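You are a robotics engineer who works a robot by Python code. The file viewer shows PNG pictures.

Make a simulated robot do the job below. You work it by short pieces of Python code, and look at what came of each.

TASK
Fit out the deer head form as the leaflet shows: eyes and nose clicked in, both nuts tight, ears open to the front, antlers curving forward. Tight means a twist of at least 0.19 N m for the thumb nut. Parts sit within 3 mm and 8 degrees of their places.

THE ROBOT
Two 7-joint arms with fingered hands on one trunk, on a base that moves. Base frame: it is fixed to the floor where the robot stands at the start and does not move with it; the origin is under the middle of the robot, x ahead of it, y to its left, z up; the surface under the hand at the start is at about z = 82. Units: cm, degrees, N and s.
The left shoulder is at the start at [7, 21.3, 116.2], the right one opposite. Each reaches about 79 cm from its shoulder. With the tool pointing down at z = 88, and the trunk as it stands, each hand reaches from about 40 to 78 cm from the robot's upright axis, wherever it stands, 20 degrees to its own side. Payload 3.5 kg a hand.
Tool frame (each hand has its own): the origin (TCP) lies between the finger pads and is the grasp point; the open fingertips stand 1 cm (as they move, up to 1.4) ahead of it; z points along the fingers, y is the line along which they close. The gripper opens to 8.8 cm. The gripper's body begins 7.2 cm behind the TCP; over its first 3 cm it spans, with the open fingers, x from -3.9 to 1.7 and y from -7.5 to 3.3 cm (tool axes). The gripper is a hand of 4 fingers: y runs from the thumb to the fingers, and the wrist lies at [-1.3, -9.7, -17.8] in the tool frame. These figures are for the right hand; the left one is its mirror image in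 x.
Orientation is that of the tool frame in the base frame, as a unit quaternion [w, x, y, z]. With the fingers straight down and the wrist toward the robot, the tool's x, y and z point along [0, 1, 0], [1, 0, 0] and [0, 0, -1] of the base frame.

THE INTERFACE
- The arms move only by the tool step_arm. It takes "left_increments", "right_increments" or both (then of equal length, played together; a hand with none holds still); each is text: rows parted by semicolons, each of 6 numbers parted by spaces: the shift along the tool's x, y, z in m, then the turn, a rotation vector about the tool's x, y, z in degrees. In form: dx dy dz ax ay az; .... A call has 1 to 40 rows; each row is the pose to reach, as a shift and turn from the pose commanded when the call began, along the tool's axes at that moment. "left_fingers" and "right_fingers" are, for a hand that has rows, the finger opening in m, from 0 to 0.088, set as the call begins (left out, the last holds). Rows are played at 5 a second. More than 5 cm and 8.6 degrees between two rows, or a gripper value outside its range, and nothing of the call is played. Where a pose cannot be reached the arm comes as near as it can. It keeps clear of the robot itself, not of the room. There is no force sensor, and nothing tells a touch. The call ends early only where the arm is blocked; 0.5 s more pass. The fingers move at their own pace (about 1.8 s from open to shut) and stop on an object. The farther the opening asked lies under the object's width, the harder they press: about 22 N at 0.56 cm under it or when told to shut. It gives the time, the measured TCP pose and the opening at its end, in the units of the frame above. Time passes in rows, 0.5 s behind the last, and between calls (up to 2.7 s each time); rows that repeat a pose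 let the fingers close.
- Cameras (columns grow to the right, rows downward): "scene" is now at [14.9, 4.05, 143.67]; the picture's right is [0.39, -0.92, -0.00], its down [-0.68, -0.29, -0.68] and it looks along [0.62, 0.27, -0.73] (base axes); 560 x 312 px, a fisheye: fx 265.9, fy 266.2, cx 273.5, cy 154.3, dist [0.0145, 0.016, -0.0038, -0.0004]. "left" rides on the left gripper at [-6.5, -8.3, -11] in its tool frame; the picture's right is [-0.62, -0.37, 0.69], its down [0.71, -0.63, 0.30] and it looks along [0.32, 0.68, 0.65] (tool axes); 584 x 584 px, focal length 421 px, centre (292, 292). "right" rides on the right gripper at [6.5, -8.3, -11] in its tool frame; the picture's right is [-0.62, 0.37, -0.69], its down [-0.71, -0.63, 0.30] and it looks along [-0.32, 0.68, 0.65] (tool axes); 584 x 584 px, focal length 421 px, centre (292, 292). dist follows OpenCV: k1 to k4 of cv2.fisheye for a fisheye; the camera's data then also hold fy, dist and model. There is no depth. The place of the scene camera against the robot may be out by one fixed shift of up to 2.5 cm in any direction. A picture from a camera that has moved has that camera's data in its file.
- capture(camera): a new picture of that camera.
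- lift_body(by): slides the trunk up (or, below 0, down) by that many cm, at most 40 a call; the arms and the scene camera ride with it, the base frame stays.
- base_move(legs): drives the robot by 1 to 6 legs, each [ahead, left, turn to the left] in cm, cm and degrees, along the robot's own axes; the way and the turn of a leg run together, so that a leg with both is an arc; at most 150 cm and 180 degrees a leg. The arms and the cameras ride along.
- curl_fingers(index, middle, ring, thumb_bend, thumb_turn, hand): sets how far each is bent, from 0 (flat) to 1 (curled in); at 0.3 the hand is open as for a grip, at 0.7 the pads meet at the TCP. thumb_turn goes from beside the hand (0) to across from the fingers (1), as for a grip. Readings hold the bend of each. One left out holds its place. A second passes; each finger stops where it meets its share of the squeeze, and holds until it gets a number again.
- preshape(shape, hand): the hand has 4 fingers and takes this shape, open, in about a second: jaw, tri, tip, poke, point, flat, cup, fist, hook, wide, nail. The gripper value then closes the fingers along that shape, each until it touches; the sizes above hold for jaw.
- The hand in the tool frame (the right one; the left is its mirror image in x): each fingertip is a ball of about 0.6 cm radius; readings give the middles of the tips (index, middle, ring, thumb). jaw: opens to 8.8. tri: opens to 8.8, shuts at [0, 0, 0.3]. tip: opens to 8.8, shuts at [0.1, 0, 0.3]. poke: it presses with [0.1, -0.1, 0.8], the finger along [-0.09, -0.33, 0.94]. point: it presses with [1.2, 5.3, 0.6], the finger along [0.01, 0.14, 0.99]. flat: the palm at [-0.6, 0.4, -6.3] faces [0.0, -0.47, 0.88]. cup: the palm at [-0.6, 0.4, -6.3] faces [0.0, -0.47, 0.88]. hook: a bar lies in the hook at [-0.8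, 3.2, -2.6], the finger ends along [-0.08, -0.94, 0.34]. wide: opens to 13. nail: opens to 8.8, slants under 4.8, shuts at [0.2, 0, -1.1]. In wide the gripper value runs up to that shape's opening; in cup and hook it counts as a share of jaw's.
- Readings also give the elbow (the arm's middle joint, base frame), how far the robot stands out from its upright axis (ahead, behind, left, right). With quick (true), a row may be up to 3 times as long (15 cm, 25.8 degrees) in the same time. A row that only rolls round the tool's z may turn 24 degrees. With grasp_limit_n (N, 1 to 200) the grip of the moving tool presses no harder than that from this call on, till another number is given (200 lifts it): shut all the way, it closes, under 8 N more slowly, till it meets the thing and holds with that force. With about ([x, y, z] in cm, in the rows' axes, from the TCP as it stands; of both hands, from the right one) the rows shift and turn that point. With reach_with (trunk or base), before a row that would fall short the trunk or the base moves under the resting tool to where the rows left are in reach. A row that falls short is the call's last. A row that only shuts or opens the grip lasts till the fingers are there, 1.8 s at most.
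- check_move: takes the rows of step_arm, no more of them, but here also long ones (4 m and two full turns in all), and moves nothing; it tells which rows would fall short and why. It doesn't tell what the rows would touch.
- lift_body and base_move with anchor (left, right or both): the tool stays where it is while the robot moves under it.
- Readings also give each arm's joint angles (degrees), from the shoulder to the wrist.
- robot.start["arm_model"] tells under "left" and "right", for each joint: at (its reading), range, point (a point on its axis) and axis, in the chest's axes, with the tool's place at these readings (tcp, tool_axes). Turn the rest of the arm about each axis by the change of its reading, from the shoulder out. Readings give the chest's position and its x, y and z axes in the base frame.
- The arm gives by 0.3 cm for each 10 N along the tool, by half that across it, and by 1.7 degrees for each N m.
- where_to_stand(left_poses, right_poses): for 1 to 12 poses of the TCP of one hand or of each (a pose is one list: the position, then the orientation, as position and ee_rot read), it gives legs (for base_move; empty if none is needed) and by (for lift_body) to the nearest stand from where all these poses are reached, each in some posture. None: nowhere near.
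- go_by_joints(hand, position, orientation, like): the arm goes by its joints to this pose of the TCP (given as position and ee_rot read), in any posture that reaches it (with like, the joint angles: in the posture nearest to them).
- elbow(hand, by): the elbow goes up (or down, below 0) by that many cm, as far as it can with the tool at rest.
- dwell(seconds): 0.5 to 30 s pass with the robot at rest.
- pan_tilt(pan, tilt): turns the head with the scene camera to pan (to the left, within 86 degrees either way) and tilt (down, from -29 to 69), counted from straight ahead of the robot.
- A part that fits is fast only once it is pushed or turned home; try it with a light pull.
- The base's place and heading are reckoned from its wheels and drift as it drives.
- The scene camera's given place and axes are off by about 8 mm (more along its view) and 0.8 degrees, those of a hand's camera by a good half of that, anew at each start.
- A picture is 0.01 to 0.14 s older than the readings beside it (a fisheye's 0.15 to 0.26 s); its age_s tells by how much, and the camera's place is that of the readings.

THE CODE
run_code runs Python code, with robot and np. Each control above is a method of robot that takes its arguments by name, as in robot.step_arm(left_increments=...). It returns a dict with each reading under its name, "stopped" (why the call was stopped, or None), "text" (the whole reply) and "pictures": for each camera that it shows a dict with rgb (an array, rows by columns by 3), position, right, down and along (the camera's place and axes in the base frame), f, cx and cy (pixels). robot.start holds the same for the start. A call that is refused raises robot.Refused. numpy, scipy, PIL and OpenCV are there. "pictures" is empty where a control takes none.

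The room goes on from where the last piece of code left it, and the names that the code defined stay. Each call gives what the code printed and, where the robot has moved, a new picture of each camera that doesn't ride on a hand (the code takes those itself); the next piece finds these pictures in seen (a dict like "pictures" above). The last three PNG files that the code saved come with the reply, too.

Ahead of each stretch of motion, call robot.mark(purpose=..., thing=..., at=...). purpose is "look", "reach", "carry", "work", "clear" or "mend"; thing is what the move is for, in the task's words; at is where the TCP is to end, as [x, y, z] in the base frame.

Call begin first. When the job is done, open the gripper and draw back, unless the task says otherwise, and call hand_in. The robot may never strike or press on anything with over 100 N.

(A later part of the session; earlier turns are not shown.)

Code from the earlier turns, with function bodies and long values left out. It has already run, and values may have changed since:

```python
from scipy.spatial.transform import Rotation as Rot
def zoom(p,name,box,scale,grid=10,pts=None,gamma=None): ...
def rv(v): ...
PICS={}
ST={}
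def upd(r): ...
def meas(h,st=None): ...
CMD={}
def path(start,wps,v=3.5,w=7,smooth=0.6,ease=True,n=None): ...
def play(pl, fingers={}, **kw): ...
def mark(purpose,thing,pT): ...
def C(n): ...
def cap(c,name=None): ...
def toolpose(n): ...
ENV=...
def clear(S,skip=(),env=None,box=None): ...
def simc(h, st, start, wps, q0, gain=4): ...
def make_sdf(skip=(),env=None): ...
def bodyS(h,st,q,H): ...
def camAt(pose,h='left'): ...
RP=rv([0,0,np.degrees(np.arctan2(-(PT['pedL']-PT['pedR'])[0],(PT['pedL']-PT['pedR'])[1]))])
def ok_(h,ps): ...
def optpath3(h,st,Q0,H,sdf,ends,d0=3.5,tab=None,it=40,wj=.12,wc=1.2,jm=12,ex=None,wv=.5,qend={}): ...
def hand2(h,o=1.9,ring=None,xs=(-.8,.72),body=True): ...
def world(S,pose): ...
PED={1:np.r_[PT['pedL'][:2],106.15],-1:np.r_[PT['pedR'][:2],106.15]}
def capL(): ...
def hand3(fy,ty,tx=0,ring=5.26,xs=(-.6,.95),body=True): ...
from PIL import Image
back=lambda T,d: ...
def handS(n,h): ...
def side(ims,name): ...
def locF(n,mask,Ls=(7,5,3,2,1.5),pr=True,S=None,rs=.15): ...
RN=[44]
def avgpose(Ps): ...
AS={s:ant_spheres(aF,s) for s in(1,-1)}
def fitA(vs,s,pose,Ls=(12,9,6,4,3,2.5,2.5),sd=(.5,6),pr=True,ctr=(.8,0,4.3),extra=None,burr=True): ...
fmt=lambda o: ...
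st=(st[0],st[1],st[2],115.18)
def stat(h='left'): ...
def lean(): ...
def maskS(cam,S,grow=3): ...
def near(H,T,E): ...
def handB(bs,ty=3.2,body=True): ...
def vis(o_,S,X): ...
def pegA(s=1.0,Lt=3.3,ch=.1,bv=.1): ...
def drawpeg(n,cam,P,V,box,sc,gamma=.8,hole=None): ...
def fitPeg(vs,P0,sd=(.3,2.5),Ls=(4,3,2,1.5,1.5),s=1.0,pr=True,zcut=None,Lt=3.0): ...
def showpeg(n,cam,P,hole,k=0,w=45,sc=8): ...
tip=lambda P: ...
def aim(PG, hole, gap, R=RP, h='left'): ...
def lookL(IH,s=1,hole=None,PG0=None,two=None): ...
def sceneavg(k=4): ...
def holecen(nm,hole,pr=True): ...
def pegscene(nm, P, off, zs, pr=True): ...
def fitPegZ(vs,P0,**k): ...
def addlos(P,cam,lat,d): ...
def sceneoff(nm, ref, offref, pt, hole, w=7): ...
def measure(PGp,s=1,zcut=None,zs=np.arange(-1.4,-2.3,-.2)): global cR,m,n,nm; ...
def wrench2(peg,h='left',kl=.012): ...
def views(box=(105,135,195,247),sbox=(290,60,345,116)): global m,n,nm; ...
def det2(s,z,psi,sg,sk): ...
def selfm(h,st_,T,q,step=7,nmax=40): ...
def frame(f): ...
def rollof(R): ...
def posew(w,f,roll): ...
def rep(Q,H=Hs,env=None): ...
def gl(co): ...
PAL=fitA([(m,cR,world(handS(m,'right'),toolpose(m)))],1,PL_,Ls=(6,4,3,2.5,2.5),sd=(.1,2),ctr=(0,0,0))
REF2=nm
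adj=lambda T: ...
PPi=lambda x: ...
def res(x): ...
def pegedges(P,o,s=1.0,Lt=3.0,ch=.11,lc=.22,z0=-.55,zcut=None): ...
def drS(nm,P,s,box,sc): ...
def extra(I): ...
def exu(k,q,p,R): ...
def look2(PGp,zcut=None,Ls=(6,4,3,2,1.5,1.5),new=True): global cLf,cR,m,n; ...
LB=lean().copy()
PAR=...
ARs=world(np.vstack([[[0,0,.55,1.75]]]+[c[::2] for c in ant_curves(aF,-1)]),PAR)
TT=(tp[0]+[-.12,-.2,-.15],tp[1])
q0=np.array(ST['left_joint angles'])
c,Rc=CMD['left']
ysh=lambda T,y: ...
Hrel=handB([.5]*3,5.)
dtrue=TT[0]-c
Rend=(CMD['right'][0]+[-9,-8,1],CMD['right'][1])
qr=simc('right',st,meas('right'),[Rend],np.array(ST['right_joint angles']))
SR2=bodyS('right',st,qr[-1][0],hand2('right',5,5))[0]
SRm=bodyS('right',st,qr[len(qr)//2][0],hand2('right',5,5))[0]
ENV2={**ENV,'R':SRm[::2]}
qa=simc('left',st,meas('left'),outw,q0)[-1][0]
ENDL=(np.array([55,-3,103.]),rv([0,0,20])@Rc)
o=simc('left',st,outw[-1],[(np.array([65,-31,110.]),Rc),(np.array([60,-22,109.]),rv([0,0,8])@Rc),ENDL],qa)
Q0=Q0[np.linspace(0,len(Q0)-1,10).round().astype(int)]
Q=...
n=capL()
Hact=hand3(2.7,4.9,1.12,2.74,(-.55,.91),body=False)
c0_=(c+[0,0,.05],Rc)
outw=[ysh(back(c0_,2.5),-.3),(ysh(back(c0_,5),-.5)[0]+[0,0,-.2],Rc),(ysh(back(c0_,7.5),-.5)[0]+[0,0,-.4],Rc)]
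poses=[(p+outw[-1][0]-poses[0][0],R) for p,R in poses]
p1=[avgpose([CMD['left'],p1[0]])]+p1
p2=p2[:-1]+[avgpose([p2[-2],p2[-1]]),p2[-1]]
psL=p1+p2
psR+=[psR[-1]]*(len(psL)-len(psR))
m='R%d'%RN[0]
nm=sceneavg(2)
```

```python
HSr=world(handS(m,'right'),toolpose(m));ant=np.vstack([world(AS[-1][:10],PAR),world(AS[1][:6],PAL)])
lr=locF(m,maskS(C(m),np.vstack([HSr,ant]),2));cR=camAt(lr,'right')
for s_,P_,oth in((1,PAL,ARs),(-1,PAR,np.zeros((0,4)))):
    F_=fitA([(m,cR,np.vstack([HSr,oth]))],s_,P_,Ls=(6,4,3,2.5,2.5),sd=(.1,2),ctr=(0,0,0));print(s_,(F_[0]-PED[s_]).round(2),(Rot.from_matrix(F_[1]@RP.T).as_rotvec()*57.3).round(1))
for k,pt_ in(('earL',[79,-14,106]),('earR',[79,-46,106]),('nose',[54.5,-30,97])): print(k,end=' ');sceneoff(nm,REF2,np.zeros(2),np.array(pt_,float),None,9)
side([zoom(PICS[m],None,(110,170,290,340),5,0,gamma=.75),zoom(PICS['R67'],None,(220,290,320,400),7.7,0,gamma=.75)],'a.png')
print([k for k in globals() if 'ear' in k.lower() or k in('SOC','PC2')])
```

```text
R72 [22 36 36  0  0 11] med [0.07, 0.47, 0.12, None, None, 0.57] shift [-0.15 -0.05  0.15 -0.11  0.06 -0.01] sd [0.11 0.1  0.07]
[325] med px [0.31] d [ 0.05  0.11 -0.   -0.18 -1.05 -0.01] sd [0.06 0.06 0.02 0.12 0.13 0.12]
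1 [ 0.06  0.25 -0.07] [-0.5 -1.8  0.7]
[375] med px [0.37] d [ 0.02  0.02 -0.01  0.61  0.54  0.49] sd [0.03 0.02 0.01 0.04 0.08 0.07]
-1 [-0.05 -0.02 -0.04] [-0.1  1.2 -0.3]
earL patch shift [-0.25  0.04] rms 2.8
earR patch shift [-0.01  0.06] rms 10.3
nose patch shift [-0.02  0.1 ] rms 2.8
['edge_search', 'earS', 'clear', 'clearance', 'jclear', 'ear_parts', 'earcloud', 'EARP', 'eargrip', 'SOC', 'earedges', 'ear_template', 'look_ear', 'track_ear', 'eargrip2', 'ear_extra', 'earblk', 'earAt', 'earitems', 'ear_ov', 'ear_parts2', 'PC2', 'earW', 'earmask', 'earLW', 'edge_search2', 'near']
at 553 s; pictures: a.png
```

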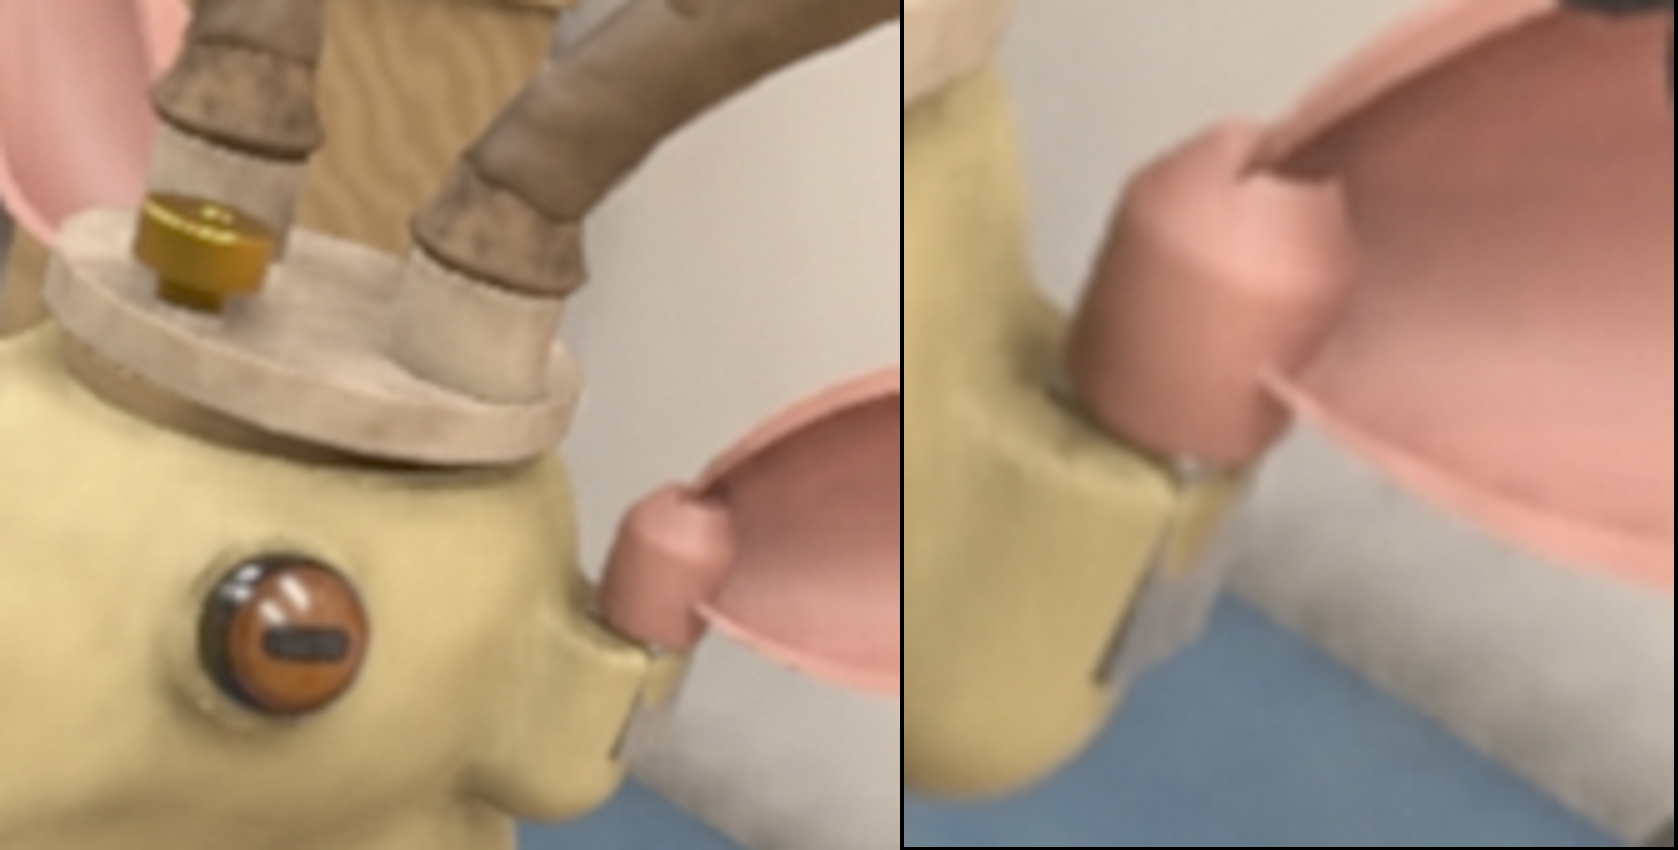

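Request:
hand_in()

```text
Handed in.
```

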